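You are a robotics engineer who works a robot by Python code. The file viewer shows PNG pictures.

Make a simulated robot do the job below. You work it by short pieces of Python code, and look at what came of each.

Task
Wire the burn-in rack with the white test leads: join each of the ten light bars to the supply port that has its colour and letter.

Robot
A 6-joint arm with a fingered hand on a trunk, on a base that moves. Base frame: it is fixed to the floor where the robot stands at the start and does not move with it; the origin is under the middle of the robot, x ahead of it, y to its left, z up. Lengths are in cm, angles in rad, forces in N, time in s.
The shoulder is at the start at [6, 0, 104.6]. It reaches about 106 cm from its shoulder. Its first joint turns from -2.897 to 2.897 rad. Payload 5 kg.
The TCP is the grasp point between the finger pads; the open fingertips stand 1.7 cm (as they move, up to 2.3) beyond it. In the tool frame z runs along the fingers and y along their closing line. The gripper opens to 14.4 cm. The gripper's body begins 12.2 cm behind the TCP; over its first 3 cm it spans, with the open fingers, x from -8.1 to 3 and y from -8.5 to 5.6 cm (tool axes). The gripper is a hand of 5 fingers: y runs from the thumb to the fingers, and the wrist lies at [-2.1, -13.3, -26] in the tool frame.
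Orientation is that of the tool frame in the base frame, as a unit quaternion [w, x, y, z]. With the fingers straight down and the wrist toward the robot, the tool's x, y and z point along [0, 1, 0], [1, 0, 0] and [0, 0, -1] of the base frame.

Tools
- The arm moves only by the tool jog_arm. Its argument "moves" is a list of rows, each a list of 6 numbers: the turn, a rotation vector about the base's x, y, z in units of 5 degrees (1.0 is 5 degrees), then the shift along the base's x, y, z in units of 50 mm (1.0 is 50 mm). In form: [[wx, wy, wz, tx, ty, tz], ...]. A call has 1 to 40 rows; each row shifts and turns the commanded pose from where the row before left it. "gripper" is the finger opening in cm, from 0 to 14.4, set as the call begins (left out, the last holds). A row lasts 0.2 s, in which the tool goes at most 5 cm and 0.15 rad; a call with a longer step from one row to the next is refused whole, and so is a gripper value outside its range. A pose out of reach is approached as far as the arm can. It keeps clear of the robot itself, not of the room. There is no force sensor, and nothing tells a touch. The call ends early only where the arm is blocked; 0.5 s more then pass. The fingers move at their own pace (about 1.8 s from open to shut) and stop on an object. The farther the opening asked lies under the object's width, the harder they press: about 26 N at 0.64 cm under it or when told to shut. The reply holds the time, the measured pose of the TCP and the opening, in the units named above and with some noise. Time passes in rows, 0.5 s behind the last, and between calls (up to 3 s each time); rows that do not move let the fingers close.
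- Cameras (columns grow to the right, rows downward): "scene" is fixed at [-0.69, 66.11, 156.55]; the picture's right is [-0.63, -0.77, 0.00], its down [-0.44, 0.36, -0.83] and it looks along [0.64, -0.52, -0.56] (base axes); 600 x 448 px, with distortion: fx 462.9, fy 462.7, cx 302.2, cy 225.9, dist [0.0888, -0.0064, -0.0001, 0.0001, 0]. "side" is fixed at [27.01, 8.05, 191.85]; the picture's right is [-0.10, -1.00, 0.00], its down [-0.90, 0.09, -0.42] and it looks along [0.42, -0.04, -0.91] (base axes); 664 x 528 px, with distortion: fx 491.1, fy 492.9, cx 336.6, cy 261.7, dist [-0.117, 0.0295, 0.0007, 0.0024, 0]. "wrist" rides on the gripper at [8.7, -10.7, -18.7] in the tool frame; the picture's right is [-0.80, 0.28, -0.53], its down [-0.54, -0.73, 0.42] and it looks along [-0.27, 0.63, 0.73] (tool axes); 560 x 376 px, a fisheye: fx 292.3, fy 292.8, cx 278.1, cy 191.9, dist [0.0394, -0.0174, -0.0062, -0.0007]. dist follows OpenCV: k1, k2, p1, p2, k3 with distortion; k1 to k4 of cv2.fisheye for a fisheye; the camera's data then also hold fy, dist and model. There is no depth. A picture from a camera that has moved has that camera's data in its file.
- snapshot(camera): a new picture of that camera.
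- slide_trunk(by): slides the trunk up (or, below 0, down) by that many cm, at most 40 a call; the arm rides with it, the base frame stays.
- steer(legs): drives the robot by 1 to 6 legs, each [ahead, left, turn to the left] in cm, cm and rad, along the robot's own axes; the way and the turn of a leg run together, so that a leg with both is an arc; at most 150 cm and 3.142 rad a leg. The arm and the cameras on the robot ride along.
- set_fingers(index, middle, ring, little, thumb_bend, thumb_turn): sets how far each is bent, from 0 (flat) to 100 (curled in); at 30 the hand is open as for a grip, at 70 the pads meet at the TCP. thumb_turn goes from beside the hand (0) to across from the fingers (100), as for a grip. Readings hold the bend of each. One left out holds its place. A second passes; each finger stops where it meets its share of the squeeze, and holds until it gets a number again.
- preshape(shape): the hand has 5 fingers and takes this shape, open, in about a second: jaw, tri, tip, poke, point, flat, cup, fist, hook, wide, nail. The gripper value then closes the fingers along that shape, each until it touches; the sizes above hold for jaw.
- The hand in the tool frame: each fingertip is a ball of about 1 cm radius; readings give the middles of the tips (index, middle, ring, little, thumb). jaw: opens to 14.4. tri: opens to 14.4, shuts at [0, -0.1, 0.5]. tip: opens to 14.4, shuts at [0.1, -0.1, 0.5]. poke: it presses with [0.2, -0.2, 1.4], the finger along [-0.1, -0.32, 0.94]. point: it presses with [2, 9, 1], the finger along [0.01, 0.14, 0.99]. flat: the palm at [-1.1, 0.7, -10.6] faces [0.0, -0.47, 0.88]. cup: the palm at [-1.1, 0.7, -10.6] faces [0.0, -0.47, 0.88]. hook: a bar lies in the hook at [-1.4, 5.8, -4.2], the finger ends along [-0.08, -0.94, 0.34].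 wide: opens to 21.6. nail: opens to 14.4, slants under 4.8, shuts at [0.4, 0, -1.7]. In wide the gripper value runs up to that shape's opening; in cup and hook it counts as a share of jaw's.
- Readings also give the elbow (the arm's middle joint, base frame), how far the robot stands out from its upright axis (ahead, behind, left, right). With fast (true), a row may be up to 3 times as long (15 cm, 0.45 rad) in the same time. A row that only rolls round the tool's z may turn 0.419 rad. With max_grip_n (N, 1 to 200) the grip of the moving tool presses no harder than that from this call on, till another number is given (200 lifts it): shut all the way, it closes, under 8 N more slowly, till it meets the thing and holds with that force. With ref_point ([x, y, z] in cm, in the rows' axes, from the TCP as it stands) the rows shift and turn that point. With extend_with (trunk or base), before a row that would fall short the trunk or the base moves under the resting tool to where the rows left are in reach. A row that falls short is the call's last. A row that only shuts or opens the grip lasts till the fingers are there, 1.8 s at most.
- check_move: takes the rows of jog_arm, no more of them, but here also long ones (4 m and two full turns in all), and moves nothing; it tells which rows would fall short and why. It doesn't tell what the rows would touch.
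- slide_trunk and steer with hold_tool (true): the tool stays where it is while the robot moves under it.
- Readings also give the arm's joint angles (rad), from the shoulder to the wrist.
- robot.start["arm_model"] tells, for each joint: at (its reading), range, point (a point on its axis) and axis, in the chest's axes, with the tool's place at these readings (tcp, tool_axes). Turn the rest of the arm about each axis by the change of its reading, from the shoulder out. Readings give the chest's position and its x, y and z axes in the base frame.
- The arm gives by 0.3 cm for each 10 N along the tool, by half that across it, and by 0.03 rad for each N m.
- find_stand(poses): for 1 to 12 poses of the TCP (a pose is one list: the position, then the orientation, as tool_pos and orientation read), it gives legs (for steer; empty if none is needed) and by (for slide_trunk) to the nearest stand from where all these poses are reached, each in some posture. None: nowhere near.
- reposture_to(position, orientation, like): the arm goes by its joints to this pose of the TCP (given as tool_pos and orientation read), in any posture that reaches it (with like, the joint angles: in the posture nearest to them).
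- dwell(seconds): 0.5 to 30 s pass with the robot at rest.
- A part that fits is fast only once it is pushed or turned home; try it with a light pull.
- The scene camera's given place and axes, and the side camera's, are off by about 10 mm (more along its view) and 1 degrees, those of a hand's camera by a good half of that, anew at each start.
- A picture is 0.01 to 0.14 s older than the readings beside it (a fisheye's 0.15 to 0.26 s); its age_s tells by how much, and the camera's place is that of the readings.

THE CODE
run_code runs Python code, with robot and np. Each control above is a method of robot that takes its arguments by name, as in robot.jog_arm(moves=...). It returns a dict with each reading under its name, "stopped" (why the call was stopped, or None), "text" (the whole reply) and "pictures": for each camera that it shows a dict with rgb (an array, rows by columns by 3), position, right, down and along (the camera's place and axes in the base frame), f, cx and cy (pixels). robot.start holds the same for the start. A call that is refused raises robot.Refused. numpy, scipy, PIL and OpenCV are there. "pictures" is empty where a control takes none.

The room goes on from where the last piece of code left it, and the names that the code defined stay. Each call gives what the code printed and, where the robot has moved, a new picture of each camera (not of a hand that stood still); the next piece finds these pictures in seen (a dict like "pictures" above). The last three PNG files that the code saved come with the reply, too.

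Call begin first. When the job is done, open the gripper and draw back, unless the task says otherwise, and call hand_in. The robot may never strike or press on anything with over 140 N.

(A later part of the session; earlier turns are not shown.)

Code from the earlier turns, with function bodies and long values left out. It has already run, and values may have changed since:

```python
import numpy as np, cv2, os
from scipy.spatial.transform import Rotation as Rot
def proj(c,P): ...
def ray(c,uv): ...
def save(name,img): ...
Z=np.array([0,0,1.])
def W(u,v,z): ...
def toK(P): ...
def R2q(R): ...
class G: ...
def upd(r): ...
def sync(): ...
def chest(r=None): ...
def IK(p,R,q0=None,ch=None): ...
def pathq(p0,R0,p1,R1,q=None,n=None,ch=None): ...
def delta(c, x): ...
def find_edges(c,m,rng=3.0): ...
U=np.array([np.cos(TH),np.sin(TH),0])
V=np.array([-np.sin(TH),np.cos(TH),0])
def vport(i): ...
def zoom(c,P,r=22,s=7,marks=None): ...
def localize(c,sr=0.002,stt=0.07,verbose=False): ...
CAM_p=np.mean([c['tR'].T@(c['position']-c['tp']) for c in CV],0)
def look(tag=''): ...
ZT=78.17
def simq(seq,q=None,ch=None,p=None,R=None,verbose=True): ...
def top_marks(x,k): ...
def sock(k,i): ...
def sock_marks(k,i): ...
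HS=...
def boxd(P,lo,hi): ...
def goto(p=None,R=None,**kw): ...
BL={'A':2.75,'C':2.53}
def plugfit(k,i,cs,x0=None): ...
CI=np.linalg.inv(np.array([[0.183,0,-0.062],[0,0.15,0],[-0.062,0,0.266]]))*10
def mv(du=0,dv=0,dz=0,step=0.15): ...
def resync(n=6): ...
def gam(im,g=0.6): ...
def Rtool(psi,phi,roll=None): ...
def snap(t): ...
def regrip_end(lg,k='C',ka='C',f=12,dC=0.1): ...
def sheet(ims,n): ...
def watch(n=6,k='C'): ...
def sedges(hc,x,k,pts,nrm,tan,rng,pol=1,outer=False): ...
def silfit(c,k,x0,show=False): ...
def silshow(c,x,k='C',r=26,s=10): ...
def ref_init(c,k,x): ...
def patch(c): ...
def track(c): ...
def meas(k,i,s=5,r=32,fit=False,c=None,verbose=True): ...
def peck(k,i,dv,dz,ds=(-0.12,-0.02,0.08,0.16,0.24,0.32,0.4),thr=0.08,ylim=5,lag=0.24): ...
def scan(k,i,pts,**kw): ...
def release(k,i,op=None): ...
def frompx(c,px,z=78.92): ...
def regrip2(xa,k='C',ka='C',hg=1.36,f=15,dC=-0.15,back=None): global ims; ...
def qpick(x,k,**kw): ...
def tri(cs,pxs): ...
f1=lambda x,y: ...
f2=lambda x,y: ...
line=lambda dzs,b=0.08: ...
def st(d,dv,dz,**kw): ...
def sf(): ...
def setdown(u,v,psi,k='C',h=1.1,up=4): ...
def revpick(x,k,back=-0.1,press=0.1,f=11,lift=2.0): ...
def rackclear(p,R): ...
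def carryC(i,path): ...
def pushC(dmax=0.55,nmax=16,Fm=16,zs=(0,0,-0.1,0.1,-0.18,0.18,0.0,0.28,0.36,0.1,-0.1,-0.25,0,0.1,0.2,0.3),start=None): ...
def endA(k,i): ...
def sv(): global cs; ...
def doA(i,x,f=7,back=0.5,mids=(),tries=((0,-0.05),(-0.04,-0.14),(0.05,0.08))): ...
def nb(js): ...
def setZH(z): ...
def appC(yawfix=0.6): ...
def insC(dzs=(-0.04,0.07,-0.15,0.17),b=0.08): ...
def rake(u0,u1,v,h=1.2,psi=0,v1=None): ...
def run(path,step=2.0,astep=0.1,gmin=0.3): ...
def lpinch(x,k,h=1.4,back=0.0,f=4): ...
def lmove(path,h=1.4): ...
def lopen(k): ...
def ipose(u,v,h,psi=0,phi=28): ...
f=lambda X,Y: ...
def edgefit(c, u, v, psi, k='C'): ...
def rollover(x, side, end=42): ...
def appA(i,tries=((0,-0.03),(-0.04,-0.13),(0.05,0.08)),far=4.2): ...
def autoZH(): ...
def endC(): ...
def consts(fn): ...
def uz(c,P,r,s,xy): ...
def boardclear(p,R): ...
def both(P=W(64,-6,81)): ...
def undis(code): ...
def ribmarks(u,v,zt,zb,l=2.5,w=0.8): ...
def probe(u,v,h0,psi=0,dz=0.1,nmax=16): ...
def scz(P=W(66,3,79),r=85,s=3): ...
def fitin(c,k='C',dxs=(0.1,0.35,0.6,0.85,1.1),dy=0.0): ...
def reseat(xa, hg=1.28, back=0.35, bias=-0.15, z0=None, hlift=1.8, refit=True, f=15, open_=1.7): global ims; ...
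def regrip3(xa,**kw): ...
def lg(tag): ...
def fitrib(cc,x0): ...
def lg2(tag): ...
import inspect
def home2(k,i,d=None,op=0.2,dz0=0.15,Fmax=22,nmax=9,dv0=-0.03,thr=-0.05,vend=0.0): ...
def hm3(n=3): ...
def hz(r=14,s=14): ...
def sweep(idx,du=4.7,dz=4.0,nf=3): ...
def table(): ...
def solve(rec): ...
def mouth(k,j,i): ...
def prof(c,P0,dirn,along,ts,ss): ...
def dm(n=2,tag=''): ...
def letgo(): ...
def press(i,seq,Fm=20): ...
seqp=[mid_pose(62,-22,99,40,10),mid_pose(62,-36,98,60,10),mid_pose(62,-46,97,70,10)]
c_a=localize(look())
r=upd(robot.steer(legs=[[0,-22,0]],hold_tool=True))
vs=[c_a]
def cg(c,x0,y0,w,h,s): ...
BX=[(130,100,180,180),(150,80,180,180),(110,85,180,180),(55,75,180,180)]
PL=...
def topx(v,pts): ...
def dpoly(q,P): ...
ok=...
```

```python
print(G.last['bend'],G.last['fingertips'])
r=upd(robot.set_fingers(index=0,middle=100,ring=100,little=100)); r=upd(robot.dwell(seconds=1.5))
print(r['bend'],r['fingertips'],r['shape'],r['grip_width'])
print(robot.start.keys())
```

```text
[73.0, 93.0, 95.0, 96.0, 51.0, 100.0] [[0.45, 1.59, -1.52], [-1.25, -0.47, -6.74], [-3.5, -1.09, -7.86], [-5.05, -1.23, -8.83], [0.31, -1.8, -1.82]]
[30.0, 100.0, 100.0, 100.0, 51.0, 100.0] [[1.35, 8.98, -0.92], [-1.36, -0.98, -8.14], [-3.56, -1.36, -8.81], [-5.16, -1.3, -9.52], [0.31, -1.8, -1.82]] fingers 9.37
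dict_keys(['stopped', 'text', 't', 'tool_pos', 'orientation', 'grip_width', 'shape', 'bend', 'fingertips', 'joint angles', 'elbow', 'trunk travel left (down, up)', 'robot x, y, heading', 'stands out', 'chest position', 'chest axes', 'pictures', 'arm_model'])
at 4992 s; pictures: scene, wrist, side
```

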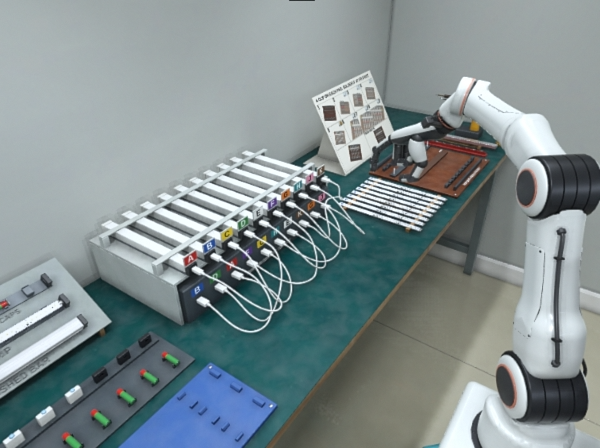

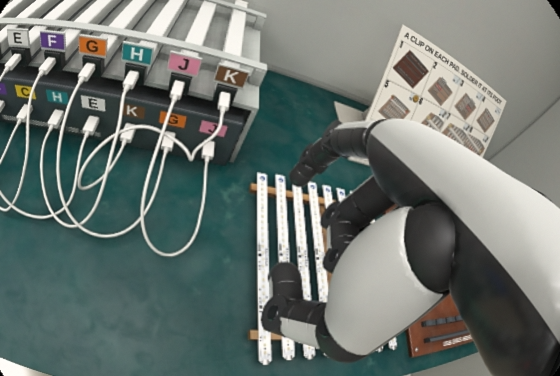

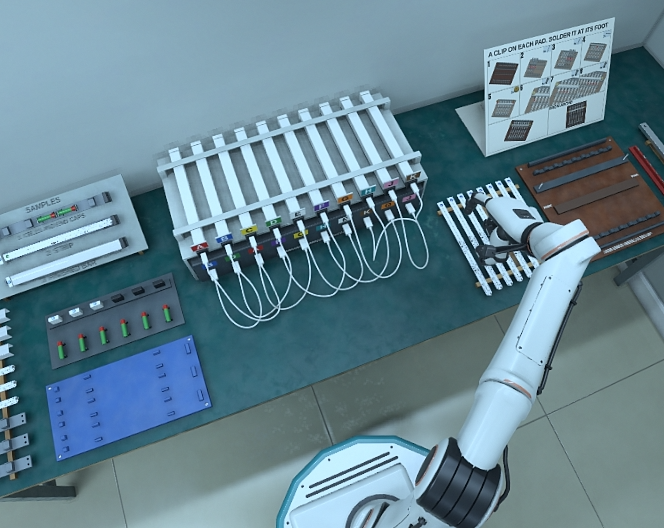

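```python
r=upd(robot.set_fingers(index=0)); print(r['bend'],r['fingertips'][0]); r=upd(robot.dwell(seconds=1.0))
print(r['bend'],r['fingertips'],r['shape'],r['grip_width'],r['stopped'])
```

```text
[11.0, 100.0, 100.0, 100.0, 48.0, 100.0] [1.49, 12.13, -2.37]
[5.0, 100.0, 100.0, 100.0, 48.0, 100.0] [[1.65, 12.91, -2.92], [-1.36, -0.98, -8.14], [-3.56, -1.36, -8.81], [-5.16, -1.3, -9.52], [0.31, -1.8, -1.82]] fingers 13.34 None
at 4994 s; pictures: scene, wrist, side
```

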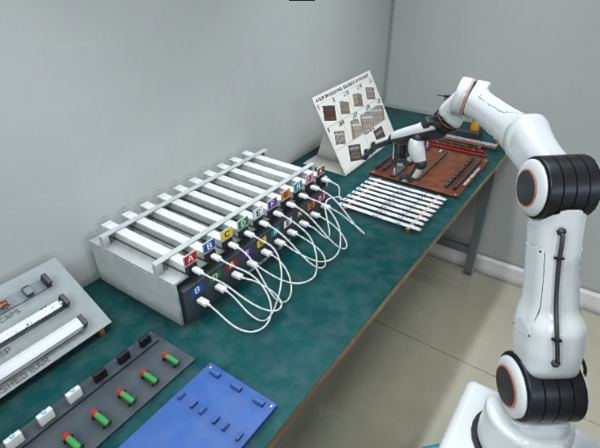

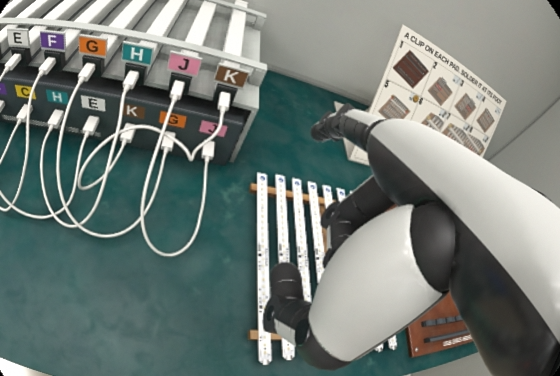

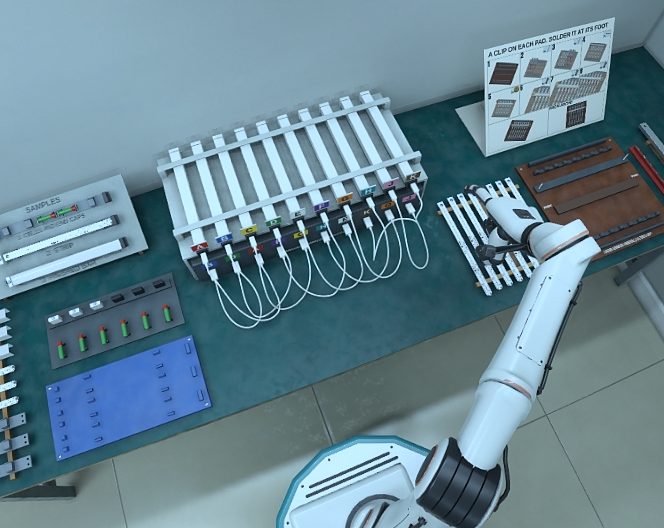

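```python
r=upd(robot.dwell(seconds=2.0)); print(r['bend'],r['fingertips'])
for c in G.views[-60:-4:3]:
    l=localize(c); print(c['gw'],'read-cmd',toK(c['tp']-c['cp']).round(2),np.degrees(toK(Rot.from_matrix(c['tR']@c['cR'].T).as_rotvec())).round(2),'vis-cmd',toK(l['Tp']-c['cp']).round(2),np.degrees(toK(Rot.from_matrix(l['TR']@c['cR'].T).as_rotvec())).round(2),l['n'])
print(CI); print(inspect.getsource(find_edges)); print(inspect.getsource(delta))
```

```text
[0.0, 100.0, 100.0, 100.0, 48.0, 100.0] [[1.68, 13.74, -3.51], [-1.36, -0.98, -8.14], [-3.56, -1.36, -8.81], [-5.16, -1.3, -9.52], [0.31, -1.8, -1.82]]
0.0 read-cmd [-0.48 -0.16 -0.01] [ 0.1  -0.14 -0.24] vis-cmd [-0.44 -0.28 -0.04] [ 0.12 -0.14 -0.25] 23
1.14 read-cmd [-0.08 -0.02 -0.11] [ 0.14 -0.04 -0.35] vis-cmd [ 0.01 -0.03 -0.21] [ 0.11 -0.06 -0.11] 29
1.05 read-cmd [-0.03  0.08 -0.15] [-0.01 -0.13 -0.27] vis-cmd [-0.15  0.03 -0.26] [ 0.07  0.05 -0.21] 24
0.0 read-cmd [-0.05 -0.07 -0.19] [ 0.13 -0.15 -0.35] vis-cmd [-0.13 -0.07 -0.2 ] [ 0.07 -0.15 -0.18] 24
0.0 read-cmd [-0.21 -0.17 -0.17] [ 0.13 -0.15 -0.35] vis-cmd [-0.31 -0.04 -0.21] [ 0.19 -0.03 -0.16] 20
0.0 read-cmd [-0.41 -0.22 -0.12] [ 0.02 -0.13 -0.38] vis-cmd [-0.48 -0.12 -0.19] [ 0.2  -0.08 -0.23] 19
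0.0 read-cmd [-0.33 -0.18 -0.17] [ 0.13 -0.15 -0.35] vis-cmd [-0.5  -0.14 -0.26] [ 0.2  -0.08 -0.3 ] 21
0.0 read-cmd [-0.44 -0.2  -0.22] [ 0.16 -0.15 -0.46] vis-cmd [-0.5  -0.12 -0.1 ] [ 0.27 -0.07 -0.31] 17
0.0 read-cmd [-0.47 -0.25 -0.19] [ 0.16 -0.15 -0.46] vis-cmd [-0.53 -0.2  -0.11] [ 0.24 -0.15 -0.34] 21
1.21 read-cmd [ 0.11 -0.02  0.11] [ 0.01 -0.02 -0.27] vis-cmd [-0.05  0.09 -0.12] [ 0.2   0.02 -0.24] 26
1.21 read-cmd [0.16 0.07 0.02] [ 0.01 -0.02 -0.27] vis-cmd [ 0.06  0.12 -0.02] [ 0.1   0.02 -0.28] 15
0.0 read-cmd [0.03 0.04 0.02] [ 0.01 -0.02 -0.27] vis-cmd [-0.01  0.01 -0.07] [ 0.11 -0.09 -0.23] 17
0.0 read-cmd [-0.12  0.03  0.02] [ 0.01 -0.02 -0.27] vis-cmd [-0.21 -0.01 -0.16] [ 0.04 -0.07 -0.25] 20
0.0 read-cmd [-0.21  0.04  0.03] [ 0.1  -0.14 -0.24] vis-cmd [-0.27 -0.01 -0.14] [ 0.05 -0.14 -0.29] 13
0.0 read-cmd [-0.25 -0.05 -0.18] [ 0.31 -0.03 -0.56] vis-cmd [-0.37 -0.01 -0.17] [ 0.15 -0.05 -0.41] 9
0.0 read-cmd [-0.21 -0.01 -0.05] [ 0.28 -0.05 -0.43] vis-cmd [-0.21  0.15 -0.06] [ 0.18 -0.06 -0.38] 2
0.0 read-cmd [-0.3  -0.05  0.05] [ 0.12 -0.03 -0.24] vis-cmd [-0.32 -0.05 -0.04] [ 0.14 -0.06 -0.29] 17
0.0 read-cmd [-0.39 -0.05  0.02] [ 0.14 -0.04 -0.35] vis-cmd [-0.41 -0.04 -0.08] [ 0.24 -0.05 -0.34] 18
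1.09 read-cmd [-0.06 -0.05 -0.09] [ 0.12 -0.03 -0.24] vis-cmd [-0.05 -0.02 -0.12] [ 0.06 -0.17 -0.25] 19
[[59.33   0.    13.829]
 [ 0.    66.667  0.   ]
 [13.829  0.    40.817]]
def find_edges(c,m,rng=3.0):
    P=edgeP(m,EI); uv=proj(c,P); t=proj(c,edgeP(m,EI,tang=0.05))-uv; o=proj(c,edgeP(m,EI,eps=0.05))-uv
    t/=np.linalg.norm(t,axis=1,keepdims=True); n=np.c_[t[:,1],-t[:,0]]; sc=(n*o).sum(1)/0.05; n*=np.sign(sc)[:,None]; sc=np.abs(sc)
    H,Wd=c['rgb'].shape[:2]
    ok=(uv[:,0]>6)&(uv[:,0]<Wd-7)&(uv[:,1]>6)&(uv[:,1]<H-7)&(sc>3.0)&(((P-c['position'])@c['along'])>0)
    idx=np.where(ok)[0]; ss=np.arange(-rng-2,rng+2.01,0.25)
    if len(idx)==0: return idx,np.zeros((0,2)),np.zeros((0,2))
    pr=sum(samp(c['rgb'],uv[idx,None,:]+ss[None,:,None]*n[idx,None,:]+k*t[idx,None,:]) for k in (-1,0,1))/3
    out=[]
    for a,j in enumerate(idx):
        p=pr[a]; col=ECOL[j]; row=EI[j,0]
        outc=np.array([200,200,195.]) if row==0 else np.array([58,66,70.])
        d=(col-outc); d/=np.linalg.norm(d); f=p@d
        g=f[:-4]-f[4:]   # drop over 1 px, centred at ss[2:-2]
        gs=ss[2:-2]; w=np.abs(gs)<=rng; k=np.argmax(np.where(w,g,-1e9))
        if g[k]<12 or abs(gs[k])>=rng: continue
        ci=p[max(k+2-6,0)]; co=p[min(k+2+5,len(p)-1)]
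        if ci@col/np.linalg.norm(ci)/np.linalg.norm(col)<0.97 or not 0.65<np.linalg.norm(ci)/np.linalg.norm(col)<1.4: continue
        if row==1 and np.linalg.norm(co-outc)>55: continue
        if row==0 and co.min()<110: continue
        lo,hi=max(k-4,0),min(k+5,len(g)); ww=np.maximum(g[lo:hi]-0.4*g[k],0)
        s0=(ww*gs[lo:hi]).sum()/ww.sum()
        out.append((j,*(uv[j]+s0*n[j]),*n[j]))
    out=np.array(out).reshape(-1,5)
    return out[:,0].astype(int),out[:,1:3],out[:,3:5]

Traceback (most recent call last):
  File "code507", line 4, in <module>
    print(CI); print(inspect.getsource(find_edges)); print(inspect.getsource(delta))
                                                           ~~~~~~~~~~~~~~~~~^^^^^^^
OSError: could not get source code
at 4996 s; pictures: scene, wrist, side
```

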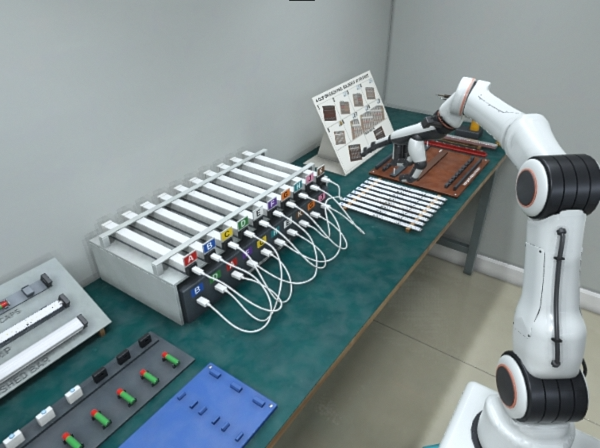

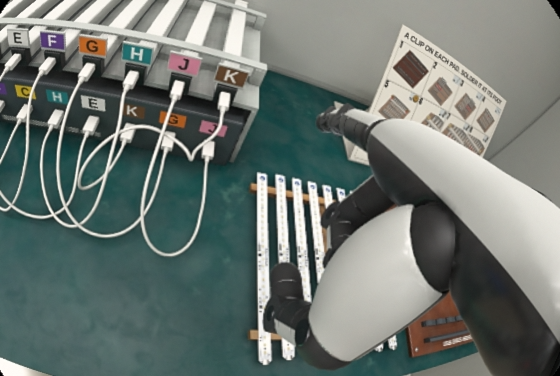

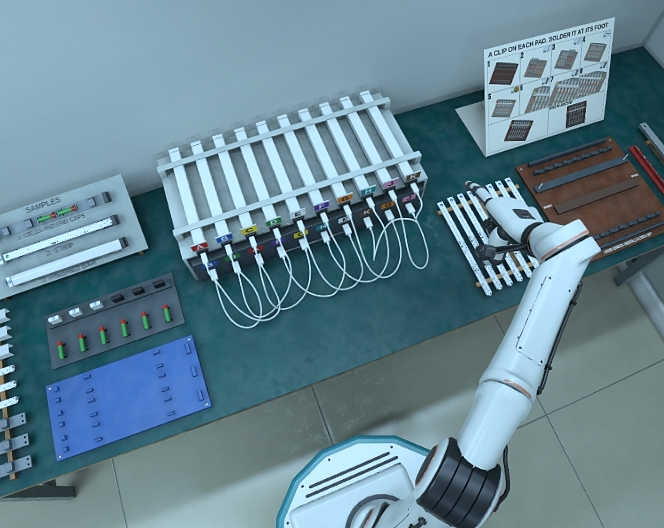

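```python
FT=np.array([1.68,13.74,-3.51]); MCP=np.array([1,5,-11.])
def seg(a,b,n): return np.array(a)[None]+(np.array(b)-np.array(a))[None]*np.linspace(0,1,n)[:,None]
HP=np.vstack([seg([*FT,0.97],[*MCP,1.3],12),
  seg([-1.5,5,-11,1.3],[-1.4,4.1,-4.7,1.1],6),seg([-1.4,4.1,-4.7,1.1],[-1.3,0.4,-4.8,1.0],4),
  seg([-3.9,4.5,-11.3,1.3],[-3.8,3.7,-5.5,1.1],6),seg([-3.8,3.7,-5.5,1.1],[-3.6,0.2,-5.6,1.0],4),
  seg([-6.8,2,-11.5,1.4],[-6,2.8,-6.7,1.1],5),seg([0.3,-1.8,-1.8,1.05],[0.3,-5.4,-2.7,1.15],4),HS[7:9],HS[15:]])
def dens(P,d=0.3): return np.vstack([seg(a,b,int(np.linalg.norm(b-a)/d)+2) for a,b in zip(P[:-1],P[1:])])
Kc=np.delete(G.cords['K'],16,0)[:,:3]
CP=np.vstack([dens(Kc)]+[dens(G.cords[n][:,:3]) for n in 'HJG']+[dens(G.cords['G'][:,:3]+[0,5.8*q,0]) for q in (1,2)]+[dens(np.array([[80.2,vport(j),83.13],[76,vport(j),82.8],[72,vport(j),82]])) for j in range(10)])
def tipose(P,psi,phi,roll):
    R=Rtool(psi,phi,roll); return W(*P)-R@FT,R
def clr(p,R,j,det=False):
    P=toK(p+HP[:,:3]@R.T); r=HP[:,3]; out={'rack':(boxd(P,np.array([84,-47.3,70]),np.array([115,18,96.3]))-r).min(),'bench':(P[:,2]-r).min()-ZT-1.6}
    D=np.linalg.norm(P[:,None]-CP[None],axis=2)-r[:,None]-0.2; D[:2,CP[:,2]<84.5]=9; out['cord']=D.min(); a,b=np.unravel_index(D.argmin(),D.shape)
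    for k in 'AC':
        for i in range(10):
            if (k,i)==('A',j): continue
            s=sock(k,i); w={'A':0.8,'C':0.63}[k]; out[k+str(i)]=(boxd(P,s-[2.8,w,0.4],s+[0,w,0.4])-r).min()
    n=min(out,key=out.get); return (out[n],n,a,CP[b].round(1)) if det else out[n]
for j in (9,7):
    res=[]; s=sock('A',j); P=s+[-BL['A']-0.85,-1.28,0.15]
    for psi in range(-40,61,10):
        for phi in range(-10,41,5):
            for roll in range(45,100,3):
                p,R=tipose(P,psi,phi,roll); cam=toK(p+R@CAM_p); res.append((clr(p,R,j),psi,phi,roll,cam[0]))
    res=np.array(res)
    for lim in (83,85,88,99):
        q=res[res[:,4]<lim]; q=q[np.argsort(-q[:,0])[:3]]; print(j,lim,[tuple(a.round(2).tolist()) for a in q],clr(*tipose(P,*q[0,1:4]),j,True))
```

```text
9 83 [(1.94, -20.0, -5.0, 99.0, 82.68), (1.93, 0.0, 20.0, 99.0, 82.46), (1.92, -10.0, 10.0, 99.0, 81.85)] (np.float64(1.9439105607497613), 'cord', np.int64(2), array([ 79.9, -40.7,  83.1]))
9 85 [(1.98, -10.0, 0.0, 99.0, 84.69), (1.97, -20.0, -10.0, 99.0, 84.09), (1.97, 10.0, 25.0, 99.0, 84.51)] (np.float64(1.980338625304474), 'cord', np.int64(2), array([ 80.2, -40.7,  83.1]))
9 88 [(2.01, -10.0, -10.0, 99.0, 87.39), (2.0, 10.0, 15.0, 99.0, 87.29), (2.0, 20.0, 25.0, 99.0, 87.88)] (np.float64(2.0116012660301905), 'cord', np.int64(2), array([ 80.2, -40.7,  83.1]))
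9 99 [(2.03, 0.0, -10.0, 99.0, 90.47), (2.03, 10.0, 5.0, 99.0, 89.88), (2.03, 20.0, 15.0, 99.0, 90.47)] (np.float64(2.0278319606056145), 'rack', np.int64(2), array([ 80.2, -40.7,  83.1]))
7 83 [(0.41, -40.0, 25.0, 90.0, 70.14), (0.41, -30.0, 35.0, 90.0, 70.14), (0.39, 30.0, 15.0, 51.0, 82.29)] (np.float64(0.41115902909844476), 'cord', np.int64(16), array([ 77.4, -29.6,  91.4]))
7 85 [(0.69, 10.0, 15.0, 57.0, 83.97), (0.66, -10.0, 10.0, 60.0, 84.9), (0.57, -10.0, 10.0, 63.0, 84.64)] (np.float64(0.6889515655682608), 'cord', np.int64(8), array([ 78.2, -29.5,  91.7]))
7 88 [(0.69, 0.0, 5.0, 57.0, 86.68), (0.69, -10.0, 5.0, 60.0, 86.32), (0.69, 10.0, 15.0, 57.0, 83.97)] (np.float64(0.6940586184227822), 'cord', np.int64(8), array([ 79. , -29.4,  91.9]))
7 99 [(0.69, 0.0, 5.0, 57.0, 86.68), (0.69, -10.0, 5.0, 60.0, 86.32), (0.69, 10.0, 15.0, 57.0, 83.97)] (np.float64(0.6940586184227822), 'cord', np.int64(8), array([ 79. , -29.4,  91.9]))
at 4996 s; pictures: none, as the robot has not moved
```

```python
print(toK(G.cp+G.cR@FT))
O9=(0,18,80); O7=(10,15,57)
def fdir(o): R=Rtool(*o); f=toK(R@(FT-MCP)); return f/np.linalg.norm(f)
P9=sock('A',9)+[-BL['A']-0.85,-1.28,0.15]; P7=sock('A',7)+[-BL['A']-0.85,-1.28,0.15]
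print(fdir(O9),fdir(O7),clr(*tipose(P9,*O9),9,True))
seq9=[tipose((72,-50,102),50,12,20),tipose((72,-50,102),25,15,50),tipose((74,-50,100),*O9),tipose(P9-[1,0,0]-12*fdir(O9),*O9),tipose(P9-[1,0,0],*O9),tipose(P9+[1.5,0.5,0],*O9)]
print(simq(seq9)); print([round(clr(p,R,9),2) for p,R in seq9])
```

```text
[ 75.326 -49.766  98.997]
[ 0.257  0.459 -0.851] [ 0.204  0.138 -0.969] (np.float64(0.5880999831168408), 'cord', np.int64(17), array([ 78.1, -40.5,  91.2]))
[ 60.531 -41.569 103.145] [ 0.826  0.344  0.     0.993 -0.381  1.835 -0.564] E 0.00 marg 0.96 q6min 1.33 wrist [ 52.711 -44.745 131.182]
[ 66.382 -39.642 110.067] [ 0.82   0.766  0.     0.263 -1.207  3.141 -0.826] E 5.85 marg -0.28 q6min 2.01 wrist [ 62.786 -52.653 136.049]
[ 73.487 -43.815 112.861] [ 0.949  0.924  0.     0.205 -0.892  3.383 -0.322] E 9.30 marg -0.52 q6min 3.14 wrist [ 63.455 -65.219 130.141]
[ 75.805 -41.286 106.349] [ 0.891  0.991  0.     0.205 -1.052  3.497 -0.469] E 8.35 marg -0.63 q6min 3.42 wrist [ 65.773 -62.689 123.628]
[ 78.887 -35.78   96.141] [ 0.793  1.104  0.     0.205 -1.251  3.648 -0.651] E 5.62 marg -0.79 q6min 3.52 wrist [ 68.855 -57.183 113.421]
[ 81.387 -35.28   96.141] [ 0.768  1.108  0.     0.205 -1.329  3.749 -0.714] E 3.24 marg -0.89 q6min 3.75 wrist [ 71.355 -56.683 113.421]
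False
[np.float64(9.0), np.float64(9.0), np.float64(9.0), np.float64(6.25), np.float64(1.15), np.float64(0.08)]
at 4996 s; pictures: none, as the robot has not moved
```

```python
am_=robot.start['arm_model']; print(am_)
def pq(p,R): return [*map(float,p),*map(float,R2q(R))]
print(robot.find_stand(poses=[pq(*tipose(P9,*O9)),pq(*tipose(P9-12*fdir(O9),*O9))])['text'][:600])
print(robot.find_stand(poses=[pq(*tipose(P7,*O7)),pq(*tipose(P7-17*fdir(O7),*O7))])['text'][:600])
print(G.last['robot x, y, heading'],toK(np.array([*G.last['robot x, y, heading'][:2],0])),G.last['stands out'])
```

```text
{'at': [1.04982, -0.13823, 0.0, 1.90014, 0.25517, 1.3062, -1.62124], 'range': [[-2.86234, 2.86234], [-1.46608, 2.05949], [0.0, 0.0], [0.03491, 2.56563], [-2.86234, 2.86234], [-2.86234, 2.86234], [-3.00197, 3.00197]], 'point': [[5.98, 0.03, -17.14], [5.98, 0.04, 0.03], [5.25, 1.31, 10.54], [5.48, 0.91, 35.6], [12.27, -10.91, 36.95], [25.9, -34.67, 31.66], [30.11, -34.68, 26.07]], 'axis': [[0.0002, -0.0003, -1.0], [0.8673, 0.4978, 0.0], [0.0, 0.0, 0.0], [0.8673, 0.4978, 0.0], [0.4888, -0.8516, -0.1897], [0.9918, -0.0448, 0.1197], [0.6007, -0.0012, -0.7995]], 'slides': [False, False, False, False, False, False, False], 'tcp': [39.2, -32.57, 5.62], 'tool_axes': [[0.0011, 1.0, -0.0007], [1.0, -0.0011, -0.0014], [-0.0014, -0.0007, -1.0]]}
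legs: [[15.0, -15.0, 0.0]]
by: 20.0
legs: [[7.5, -7.5, 0.0]]
by: 20.0
[9.67, -3.19, 0.286] [ 8.519 -5.578  0.   ] [67.4, 31.9, 31.9, 52.9]
at 4996 s; pictures: scene, wrist, side
```

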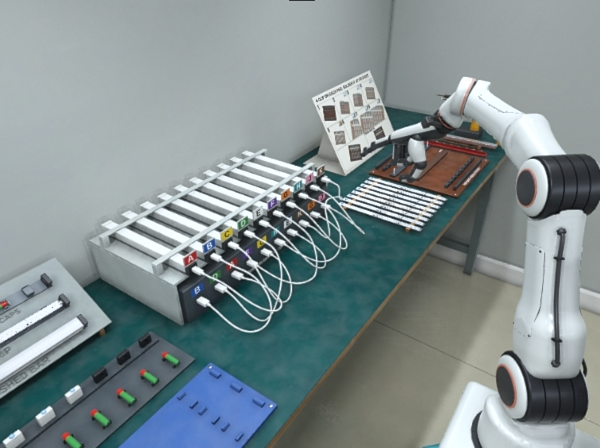

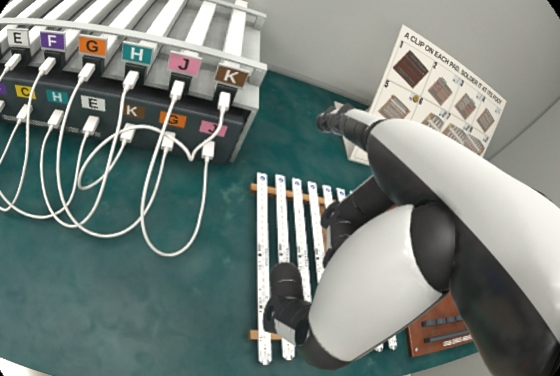

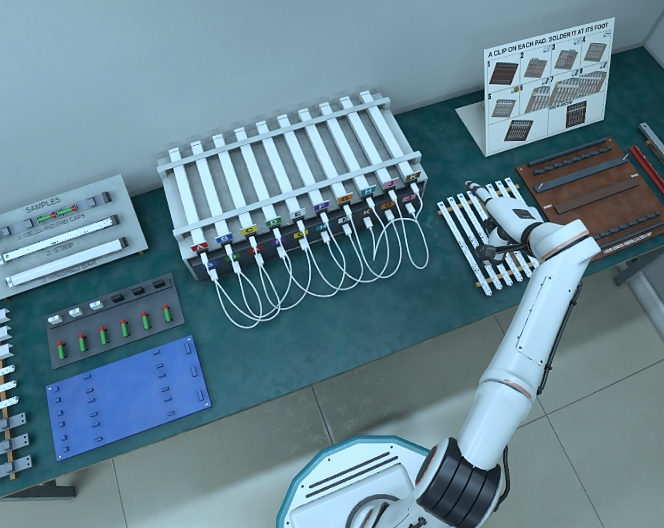

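```python
O9=(0,18,86); print(clr(*tipose(P9,*O9),9,True),clr(*tipose(P9+[1.2,0.5,0],*O9),9,True))
f9=fdir(O9); f7=fdir(O7)
seq9=[tipose((72,-50,101),45,12,25),tipose((72,-50,99),22,15,55),tipose((74,-50,96),*O9),tipose(P9-[1,0,0]-11*f9,*O9),tipose(P9-[1,0,0],*O9),tipose(P9+[1.2,0.5,0],*O9),tipose(P9-[1,0,0]-13*f9,*O9),tipose((75,-47,98.5),5,16,70),tipose(P7-[0.6,0,0]-14*f7,*O7),tipose(P7-[0.6,0,0],*O7),tipose(P7+[1.2,0,0],*O7)]
cp0,cR0=chest()
for du in (0,4):
  for dv in (-25,-35,-45):
    for dz in (15,22,29):
        ch=(cp0+du*U+dv*V+dz*Z,cR0); q,e=IK(G.cp,G.cR,None,ch); p,R=G.cp,G.cR; Em=0; mm=9; q6=9; q3=9
        for P,Rn in seq9:
            Q,E,m=pathq(p,R,P,Rn,q,n=3,ch=ch); q=Q[-1]; p,R=P,Rn; Em=max(Em,E); mm=min(mm,m); q6=min(q6,np.abs(Q[:,5]).min()); q3=min(q3,Q[:,3].min())
        print(du,dv,dz,'E %.2f marg %.2f q6 %.2f elbow %.2f'%(Em,mm,q6,q3),q.round(2))
```

```text
(np.float64(0.902309118101823), 'cord', np.int64(17), array([ 78.4, -40.5,  91.4])) (np.float64(0.07863171688488285), 'cord', np.int64(17), array([ 79. , -40.8,  91.7]))
0 -25 15 E 0.00 marg 0.47 q6 0.78 elbow 1.27 [0.1  0.46 0.   1.54 0.09 1.23 0.98]
0 -25 22 E 0.00 marg 0.37 q6 0.57 elbow 1.36 [0.1  0.54 0.   1.6  0.18 1.08 0.96]
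0 -25 29 E 0.00 marg 0.30 q6 0.37 elbow 1.40 [0.1  0.64 0.   1.63 0.27 0.94 0.92]
0 -35 15 E 0.00 marg 0.39 q6 0.76 elbow 1.47 [-0.08  0.46  0.    1.53  0.09  1.16  1.17]
0 -35 22 E 0.00 marg 0.29 q6 0.54 elbow 1.57 [-0.08  0.54  0.    1.6   0.19  1.    1.15]
0 -35 29 E 0.00 marg 0.21 q6 0.31 elbow 1.57 [-0.08  0.65  0.    1.63  0.29  0.86  1.1 ]
0 -45 15 E 0.00 marg 0.39 q6 0.79 elbow 1.44 [-0.24  0.52  0.    1.46  0.07  1.12  1.37]
0 -45 22 E 0.00 marg 0.28 q6 0.58 elbow 1.52 [-0.24  0.59  0.    1.52  0.16  0.96  1.35]
0 -45 29 E 0.00 marg -1.73 q6 0.37 elbow 1.55 [-0.24  0.69  0.    1.55  3.83 -0.83 -1.4 ]
4 -25 15 E 0.00 marg 0.37 q6 0.80 elbow 1.42 [0.1  0.35 0.   1.7  0.12 1.18 0.97]
4 -25 22 E 0.00 marg 0.27 q6 0.59 elbow 1.51 [0.1  0.44 0.   1.76 0.22 1.02 0.94]
4 -25 29 E 0.00 marg 0.19 q6 0.37 elbow 1.56 [0.1  0.55 0.   1.78 0.32 0.88 0.88]
4 -35 15 E 0.00 marg 0.29 q6 0.78 elbow 1.61 [-0.08  0.36  0.    1.69  0.13  1.1   1.18]
4 -35 22 E 0.00 marg 0.18 q6 0.55 elbow 1.72 [-0.08  0.45  0.    1.75  0.23  0.94  1.14]
4 -35 29 E 0.00 marg 0.10 q6 0.30 elbow 1.72 [-0.08  0.56  0.    1.78  0.34  0.8   1.08]
4 -45 15 E 0.00 marg 0.29 q6 0.82 elbow 1.58 [-0.26  0.41  0.    1.62  0.1   1.05  1.39]
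4 -45 22 E 0.00 marg 0.17 q6 0.60 elbow 1.68 [-0.26  0.49  0.    1.68  0.2   0.89  1.35]
4 -45 29 E 0.00 marg -1.76 q6 0.37 elbow 1.70 [-0.26  0.6   0.    1.7   3.85 -0.75 -1.45]
at 4996 s; pictures: none, as the robot has not moved
```

```python
O9=(0,20,96); f9=fdir(O9); print(f9,clr(*tipose(P9,*O9),9,True),clr(*tipose(P9+[1.0,0.4,0],*O9),9,True))
r=upd(robot.steer(legs=[[0,-28,0]],hold_tool=True)); print(r['stopped'],r['robot x, y, heading'])
r=upd(robot.slide_trunk(by=15,hold_tool=True)); print(r['stopped'],r['trunk travel left (down, up)'])
sync(); resync()
seq9=[tipose((72,-50,101),45,12,25),tipose((72,-50,99),22,15,55),tipose((73,-51,95),*O9),tipose(P9-[1,0,0]-11*f9,*O9),tipose(P9-[1,0,0],*O9),tipose(P9+[1.2,0.5,0],*O9)]
print(simq(seq9)); print([round(clr(p,R,9),2) for p,R in seq9])
```

```text
[ 0.278  0.666 -0.692] (np.float64(1.84312601186342), 'cord', np.int64(17), array([ 78.8, -40.7,  91.6])) (np.float64(1.0568370673782248), 'cord', np.int64(17), array([ 79. , -40.8,  91.7]))
None [17.76, -29.97, 0.279]
None [-41.8, 17.2]
resync [ 0.   -0.    0.01] [ 0. -0.  0.] sd [0.004 0.    0.004]
[ 61.418 -40.71  103.379] [ 0.3   -0.098  0.     1.88  -0.31   1.28   0.243] E 0.00 marg 0.36 q6min 0.64 wrist [ 55.09  -44.931 131.653]
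[ 67.212 -40.055 108.061] [ 0.437  0.227  0.     1.473 -0.219  1.828  0.354] E 0.00 marg 0.75 q6min 1.36 wrist [ 63.774 -54.924 133.049]
[ 72.622 -48.585 109.07 ] [0.733 0.528 0.    1.373 0.203 2.11  0.405] E 0.00 marg 0.75 q6min 1.87 wrist [ 61.756 -73.559 119.818]
[ 75.968 -46.877 104.963] [0.677 0.606 0.    1.355 0.285 1.995 0.452] E 0.00 marg 0.81 q6min 1.99 wrist [ 65.102 -71.852 115.712]
[ 79.022 -39.549  97.35 ] [0.552 0.647 0.    1.487 0.474 1.73  0.499] E 0.00 marg 0.94 q6min 1.73 wrist [ 68.156 -64.523 108.098]
[ 81.222 -39.049  97.35 ] [0.527 0.692 0.    1.412 0.483 1.728 0.537] E 0.00 marg 1.13 q6min 1.73 wrist [ 70.356 -64.023 108.098]
True
[np.float64(9.0), np.float64(9.0), np.float64(9.0), np.float64(6.94), np.float64(1.95), np.float64(0.91)]
at 5008 s; pictures: scene, wrist, side
```

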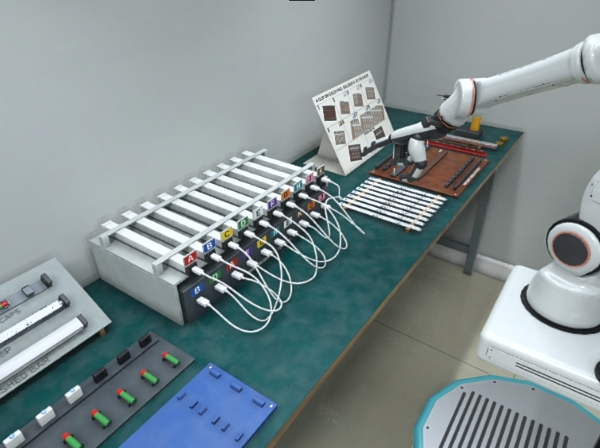

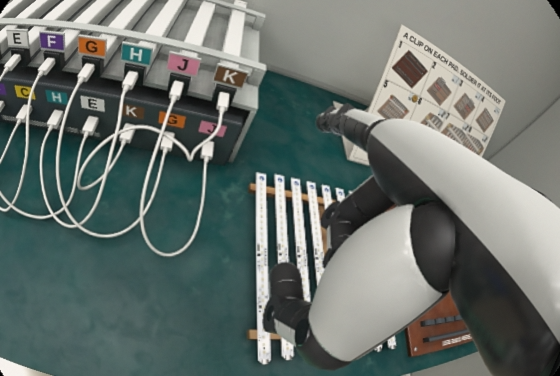

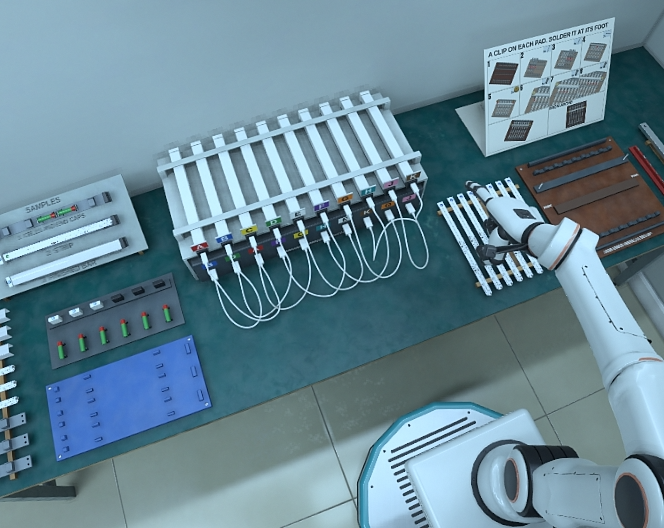

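```python
c=localize(look(),verbose=True)
sd=dict(robot.snapshot(camera='side')['pictures']['side']); sc=dict(robot.snapshot(camera='scene')['pictures']['scene'])
for cc in (sd,sc): cc.setdefault('model','pinhole')
def onplane(c,px,z):
    d=ray(c,[px])[0]; P=np.array(c['position'])+d*(z-c['position'][2])/d[2]; return toK(P)
for px in [(486,155),(604,121),(436,200),(510,178),(487,296),(562,266)]: print(px,onplane(sd,px,ZT).round(1))
print('card top-left',tri([sd,sc],[(484,51),(313,97)]).round(1),'top-right',tri([sd,sc],[(615,17),(371,70)]).round(1))
print('cam at push',toK(seq9[-1][0]+seq9[-1][1]@CAM_p).round(1),[toK(p+R@CAM_p).round(1) for p,R in seq9])
```

```text
loc n 137 mad 0.23 tcp [ 62.174 -46.095  95.427] -read [-0.118  0.046  0.077] -cmd [-0.119  0.046  0.085]
(486, 155) [ 94.1 -70.   78.2]
(604, 121) [  93.3 -111.7   78.2]
(436, 200) [ 85.4 -49.6  78.2]
(510, 178) [ 84.7 -72.6  78.2]
(487, 296) [ 55.6 -49.6  78.2]
(562, 266) [ 55.9 -72.1  78.2]
card top-left [110.9 -72.7 100.1] top-right [ 112.9 -119.2   98.4]
cam at push [ 83.7 -60.4 105.2] [array([ 64.6, -36.5, 125.7]), array([ 75.1, -48.4, 127.8]), array([ 75.1, -70. , 116.9]), array([ 78.4, -68.3, 112.8]), array([ 81.5, -60.9, 105.2]), array([ 83.7, -60.4, 105.2])]
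at 5008 s; pictures: none, as the robot has not moved
```

```python
for p,R in seq9[:4]: goto(p,R,step=2.5,astep=0.1)
goto(*tipose(P9-[1,0,0]-7*f9,*O9),step=1.5); robot.dwell(seconds=0.6); upd(robot.dwell(seconds=0.5))
c=localize(look(),verbose=True); print(G.last['fingertips'][0],G.last['bend'])
def tipm(c,r=0.97):
    P=c['Tp']+c['TR']@np.array(G.last['fingertips'][0]); a=np.linspace(0,2*np.pi,25); d=P-c['position']; d/=np.linalg.norm(d); e1=np.cross(d,Z); e1/=np.linalg.norm(e1); e2=np.cross(d,e1)
    Q=P+r*(np.cos(a)[:,None]*e1+np.sin(a)[:,None]*e2); return [(np.repeat(Q,2,0)[1:-1],(0,255,0))]
y,d,n,mad=plugfit('A',9,[c]); print(d.round(2),n,mad)
save('a.png',gam(zoom(c,W(*P9),60,8,top_marks(y,'A')[:1]+sock_marks('A',9)+sock_marks('C',9)+tipm(c)),0.8))
```

```text
loc n 1 mad 0 tcp [ 77.052 -44.258 102.43 ] -read [ 0.035 -0.156  0.08 ] -cmd [-0.027 -0.045  0.236]
[1.68, 13.74, -3.51] [0.0, 100.0, 100.0, 100.0, 48.0, 100.0]
[ 0.07 -0.24 -0.    5.49 -1.06 -0.38] 46 0.11
at 5018 s; pictures: scene, wrist, side, a.png
```

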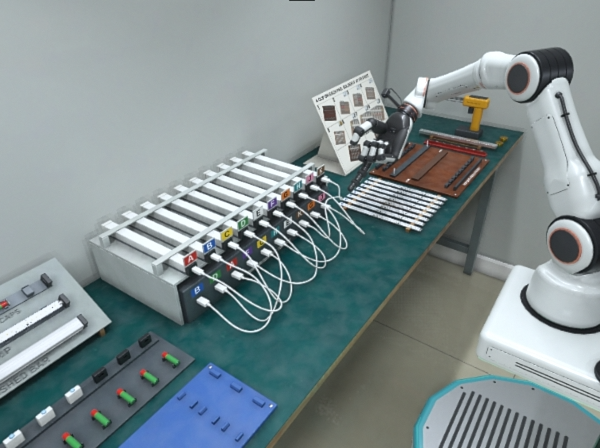

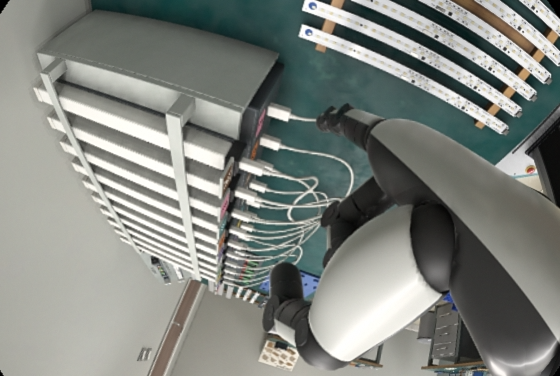

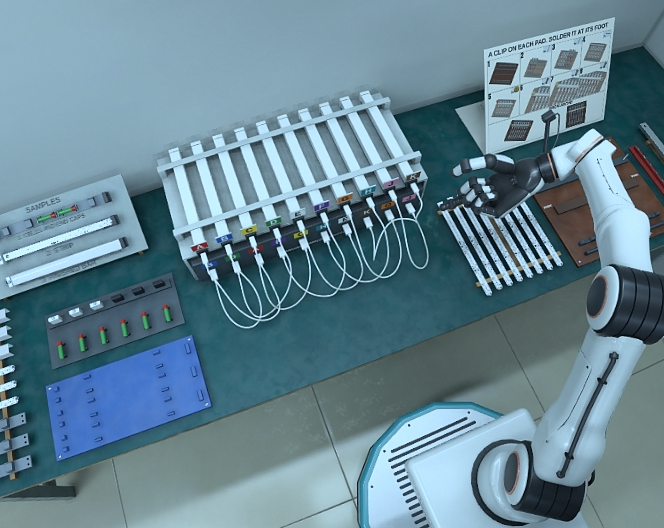

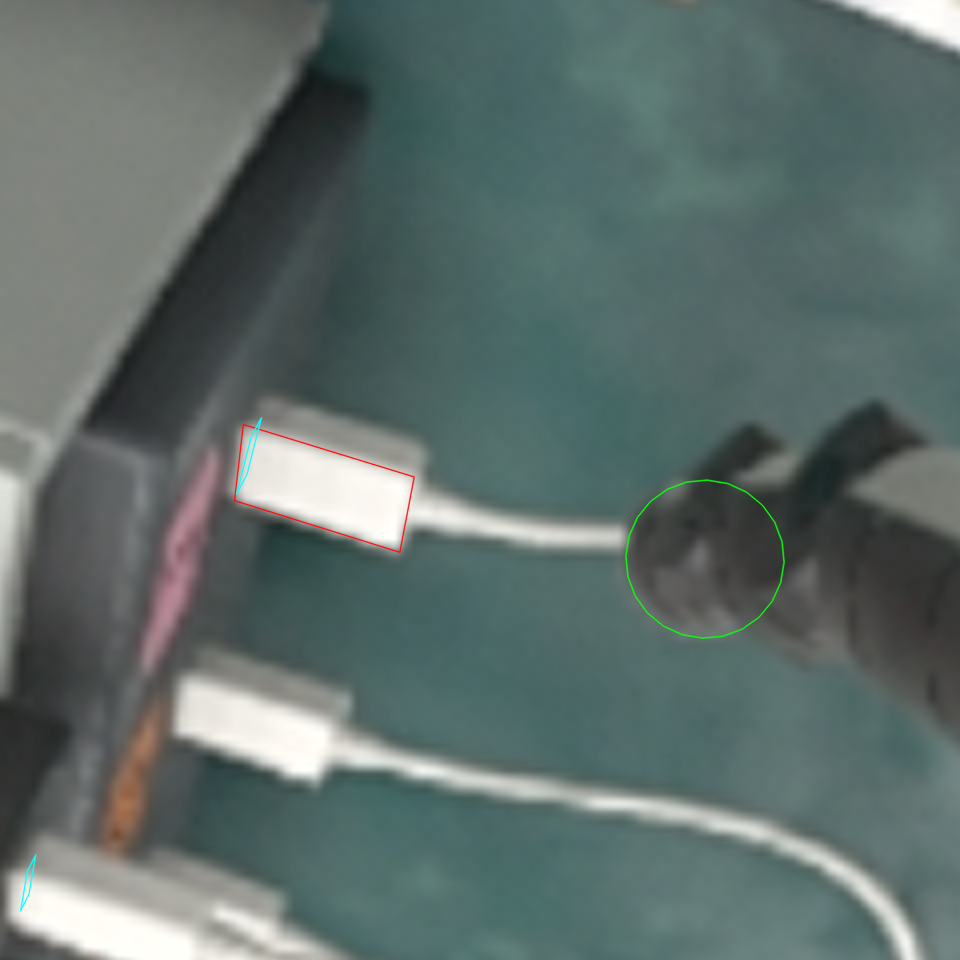

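```python
def avread(n=4):
    ps=[];rs=[]
    for _ in range(n): upd(robot.jog_arm(moves=[[0]*6])); ps.append(G.p.copy()); rs.append(G.R.copy())
    return np.mean(ps,0),Rot.from_matrix(np.array(rs)).mean().as_matrix()
def pm(j,refs,tag='',n=2,r=34,s=6):
    p,R=avread(3); cs=[localize(look()) for _ in range(n)]; c=cs[-1]; tip=np.array(G.last['fingertips'][0])
    o={}
    for kk,jj in [('A',j)]+refs:
        fits=[plugfit(kk,jj,[q]) for q in cs]; o[kk,jj]=(np.mean([f[1] for f in fits],0),fits[-1][2],fits[-1][0])
    d=o['A',j][0]; G.pmo=o; G.c=c
    give=toK(p+R@FT-(G.cp+G.cR@FT)); G.give=give; rot=np.degrees(toK(Rot.from_matrix(R@G.cR.T).as_rotvec()))
    vt=np.mean([toK(q['Tp']+q['TR']@tip) for q in cs],0)
    print(tag,'tip',(vt-sock('A',j)).round(2),'give',give.round(2),'tcp',toK(p-G.cp).round(2),'rot',rot.round(1),'bend',G.last['bend'][0],(tip-FT).round(2),'\n      plug',d[[0,1,3]].round(2),o['A',j][1],'refs',[(k,(d[0]-v[0][0]).round(3),v[0][3].round(1),v[1]) for k,v in o.items() if k!=('A',j)])
    return gam(zoom(c,W(*sock('A',j))-2.2*U,r,s,top_marks(o['A',j][2],'A')[:1]+tipm(c)),0.8)
np.set_printoptions(legacy='1.25')
Q9=np.array([79.85,-42.2,83.05]); R9=[('A',8)]
goto(*tipose(Q9-3*f9,*O9),step=1); ims=[pm(9,R9)]
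goto(*tipose(Q9-1.2*f9,*O9),step=0.6); ims.append(pm(9,R9))
save('a.png',sheet(ims,4))
```

```text
tip [-5.07 -3.48  2.28] give [-0.06  0.01  0.14] tcp [ 0.01 -0.02  0.15] rot [0.1 0.3 0. ] bend 0.0 [0. 0. 0.] 
      plug [ 0.01 -0.19  3.7 ] 48 refs [(('A', 8), -0.042, 3.0, 47)]
 tip [-4.66 -1.85  0.9 ] give [-0.04  0.21  0.04] tcp [0.02 0.18 0.05] rot [0.1 0.3 0. ] bend 0.0 [0. 0. 0.] 
      plug [-0.03  0.08  3.78] 48 refs [(('A', 8), 0.002, 3.9, 48)]
at 5023 s; pictures: scene, wrist, side, a.png
```

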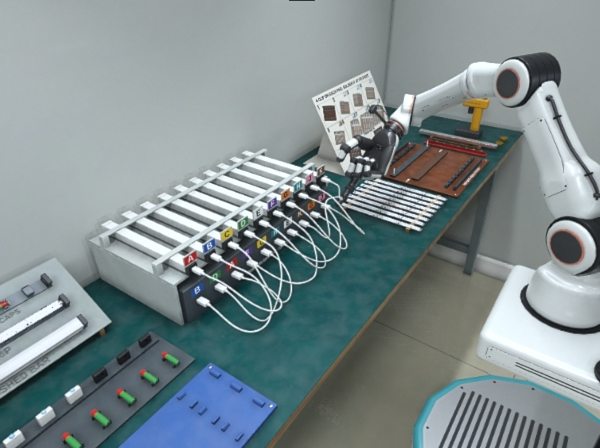

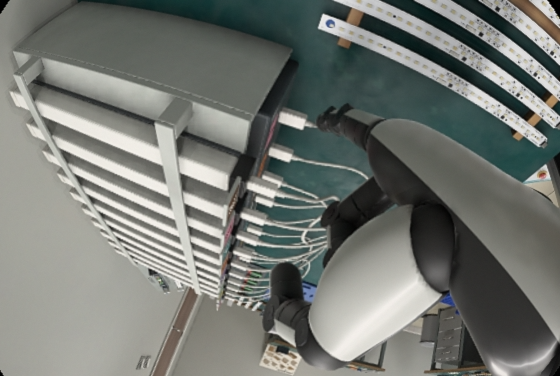

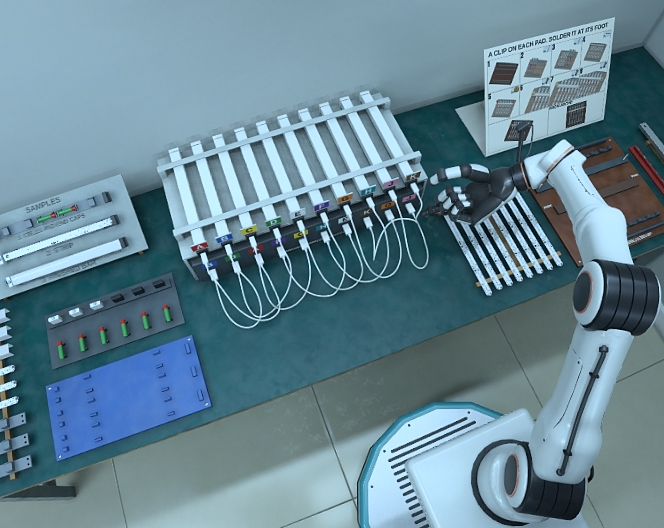

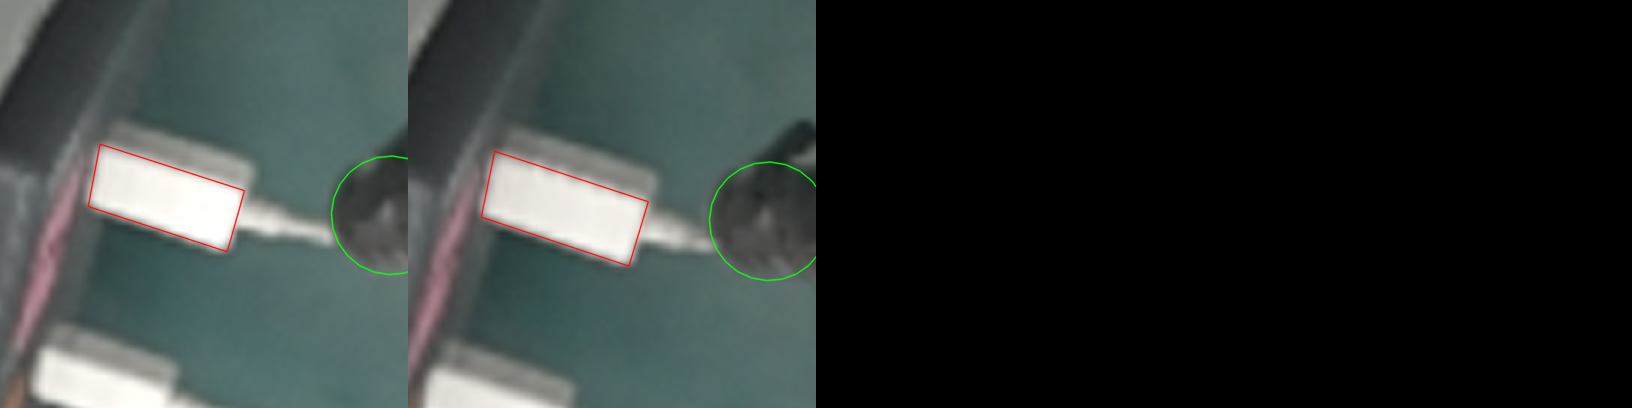

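```python
Q9=np.array([80.05,-42.37,82.9])
goto(*tipose(Q9,*O9),step=0.4,check=False); ims=[pm(9,R9,'beside')]
for it in range(3):
    mv(0.2,0.06,0.0,0.2); ims.append(pm(9,R9,str(it)))
save('a.png',sheet(ims,4))
```

```text
beside tip [-4.07 -1.49 -0.13] give [-0.1   0.21  0.06] tcp [-0.04  0.18  0.06] rot [0.1 0.3 0.1] bend 0.0 [0. 0. 0.] 
      plug [-0.01 -0.31  4.82] 48 refs [(('A', 8), -0.035, 1.9, 48)]
0 tip [-3.82 -1.56 -0.01] give [-0.12  0.09  0.14] tcp [-0.06  0.06  0.15] rot [0.1 0.3 0.1] bend 0.0 [0. 0. 0.] 
      plug [ 0.1  -0.25  3.01] 48 refs [(('A', 8), -0.012, 3.1, 48)]
1 tip [-3.73 -1.43 -0.05] give [-0.19 -0.06  0.11] tcp [-0.11 -0.1   0.12] rot [0.1 0.3 0.1] bend 0.0 [0. 0. 0.] 
      plug [-0.04 -0.18  4.41] 47 refs [(('A', 8), -0.033, 1.6, 48)]
2 tip [-3.59 -1.33  0.24] give [-0.14  0.    0.02] tcp [-0.08 -0.04  0.03] rot [0.1 0.3 0.1] bend 0.0 [-0.11 -0.19  0.04] 
      plug [-0.01  0.03  1.43] 47 refs [(('A', 8), -0.025, 2.4, 48)]
at 5030 s; pictures: scene, wrist, side, a.png
```

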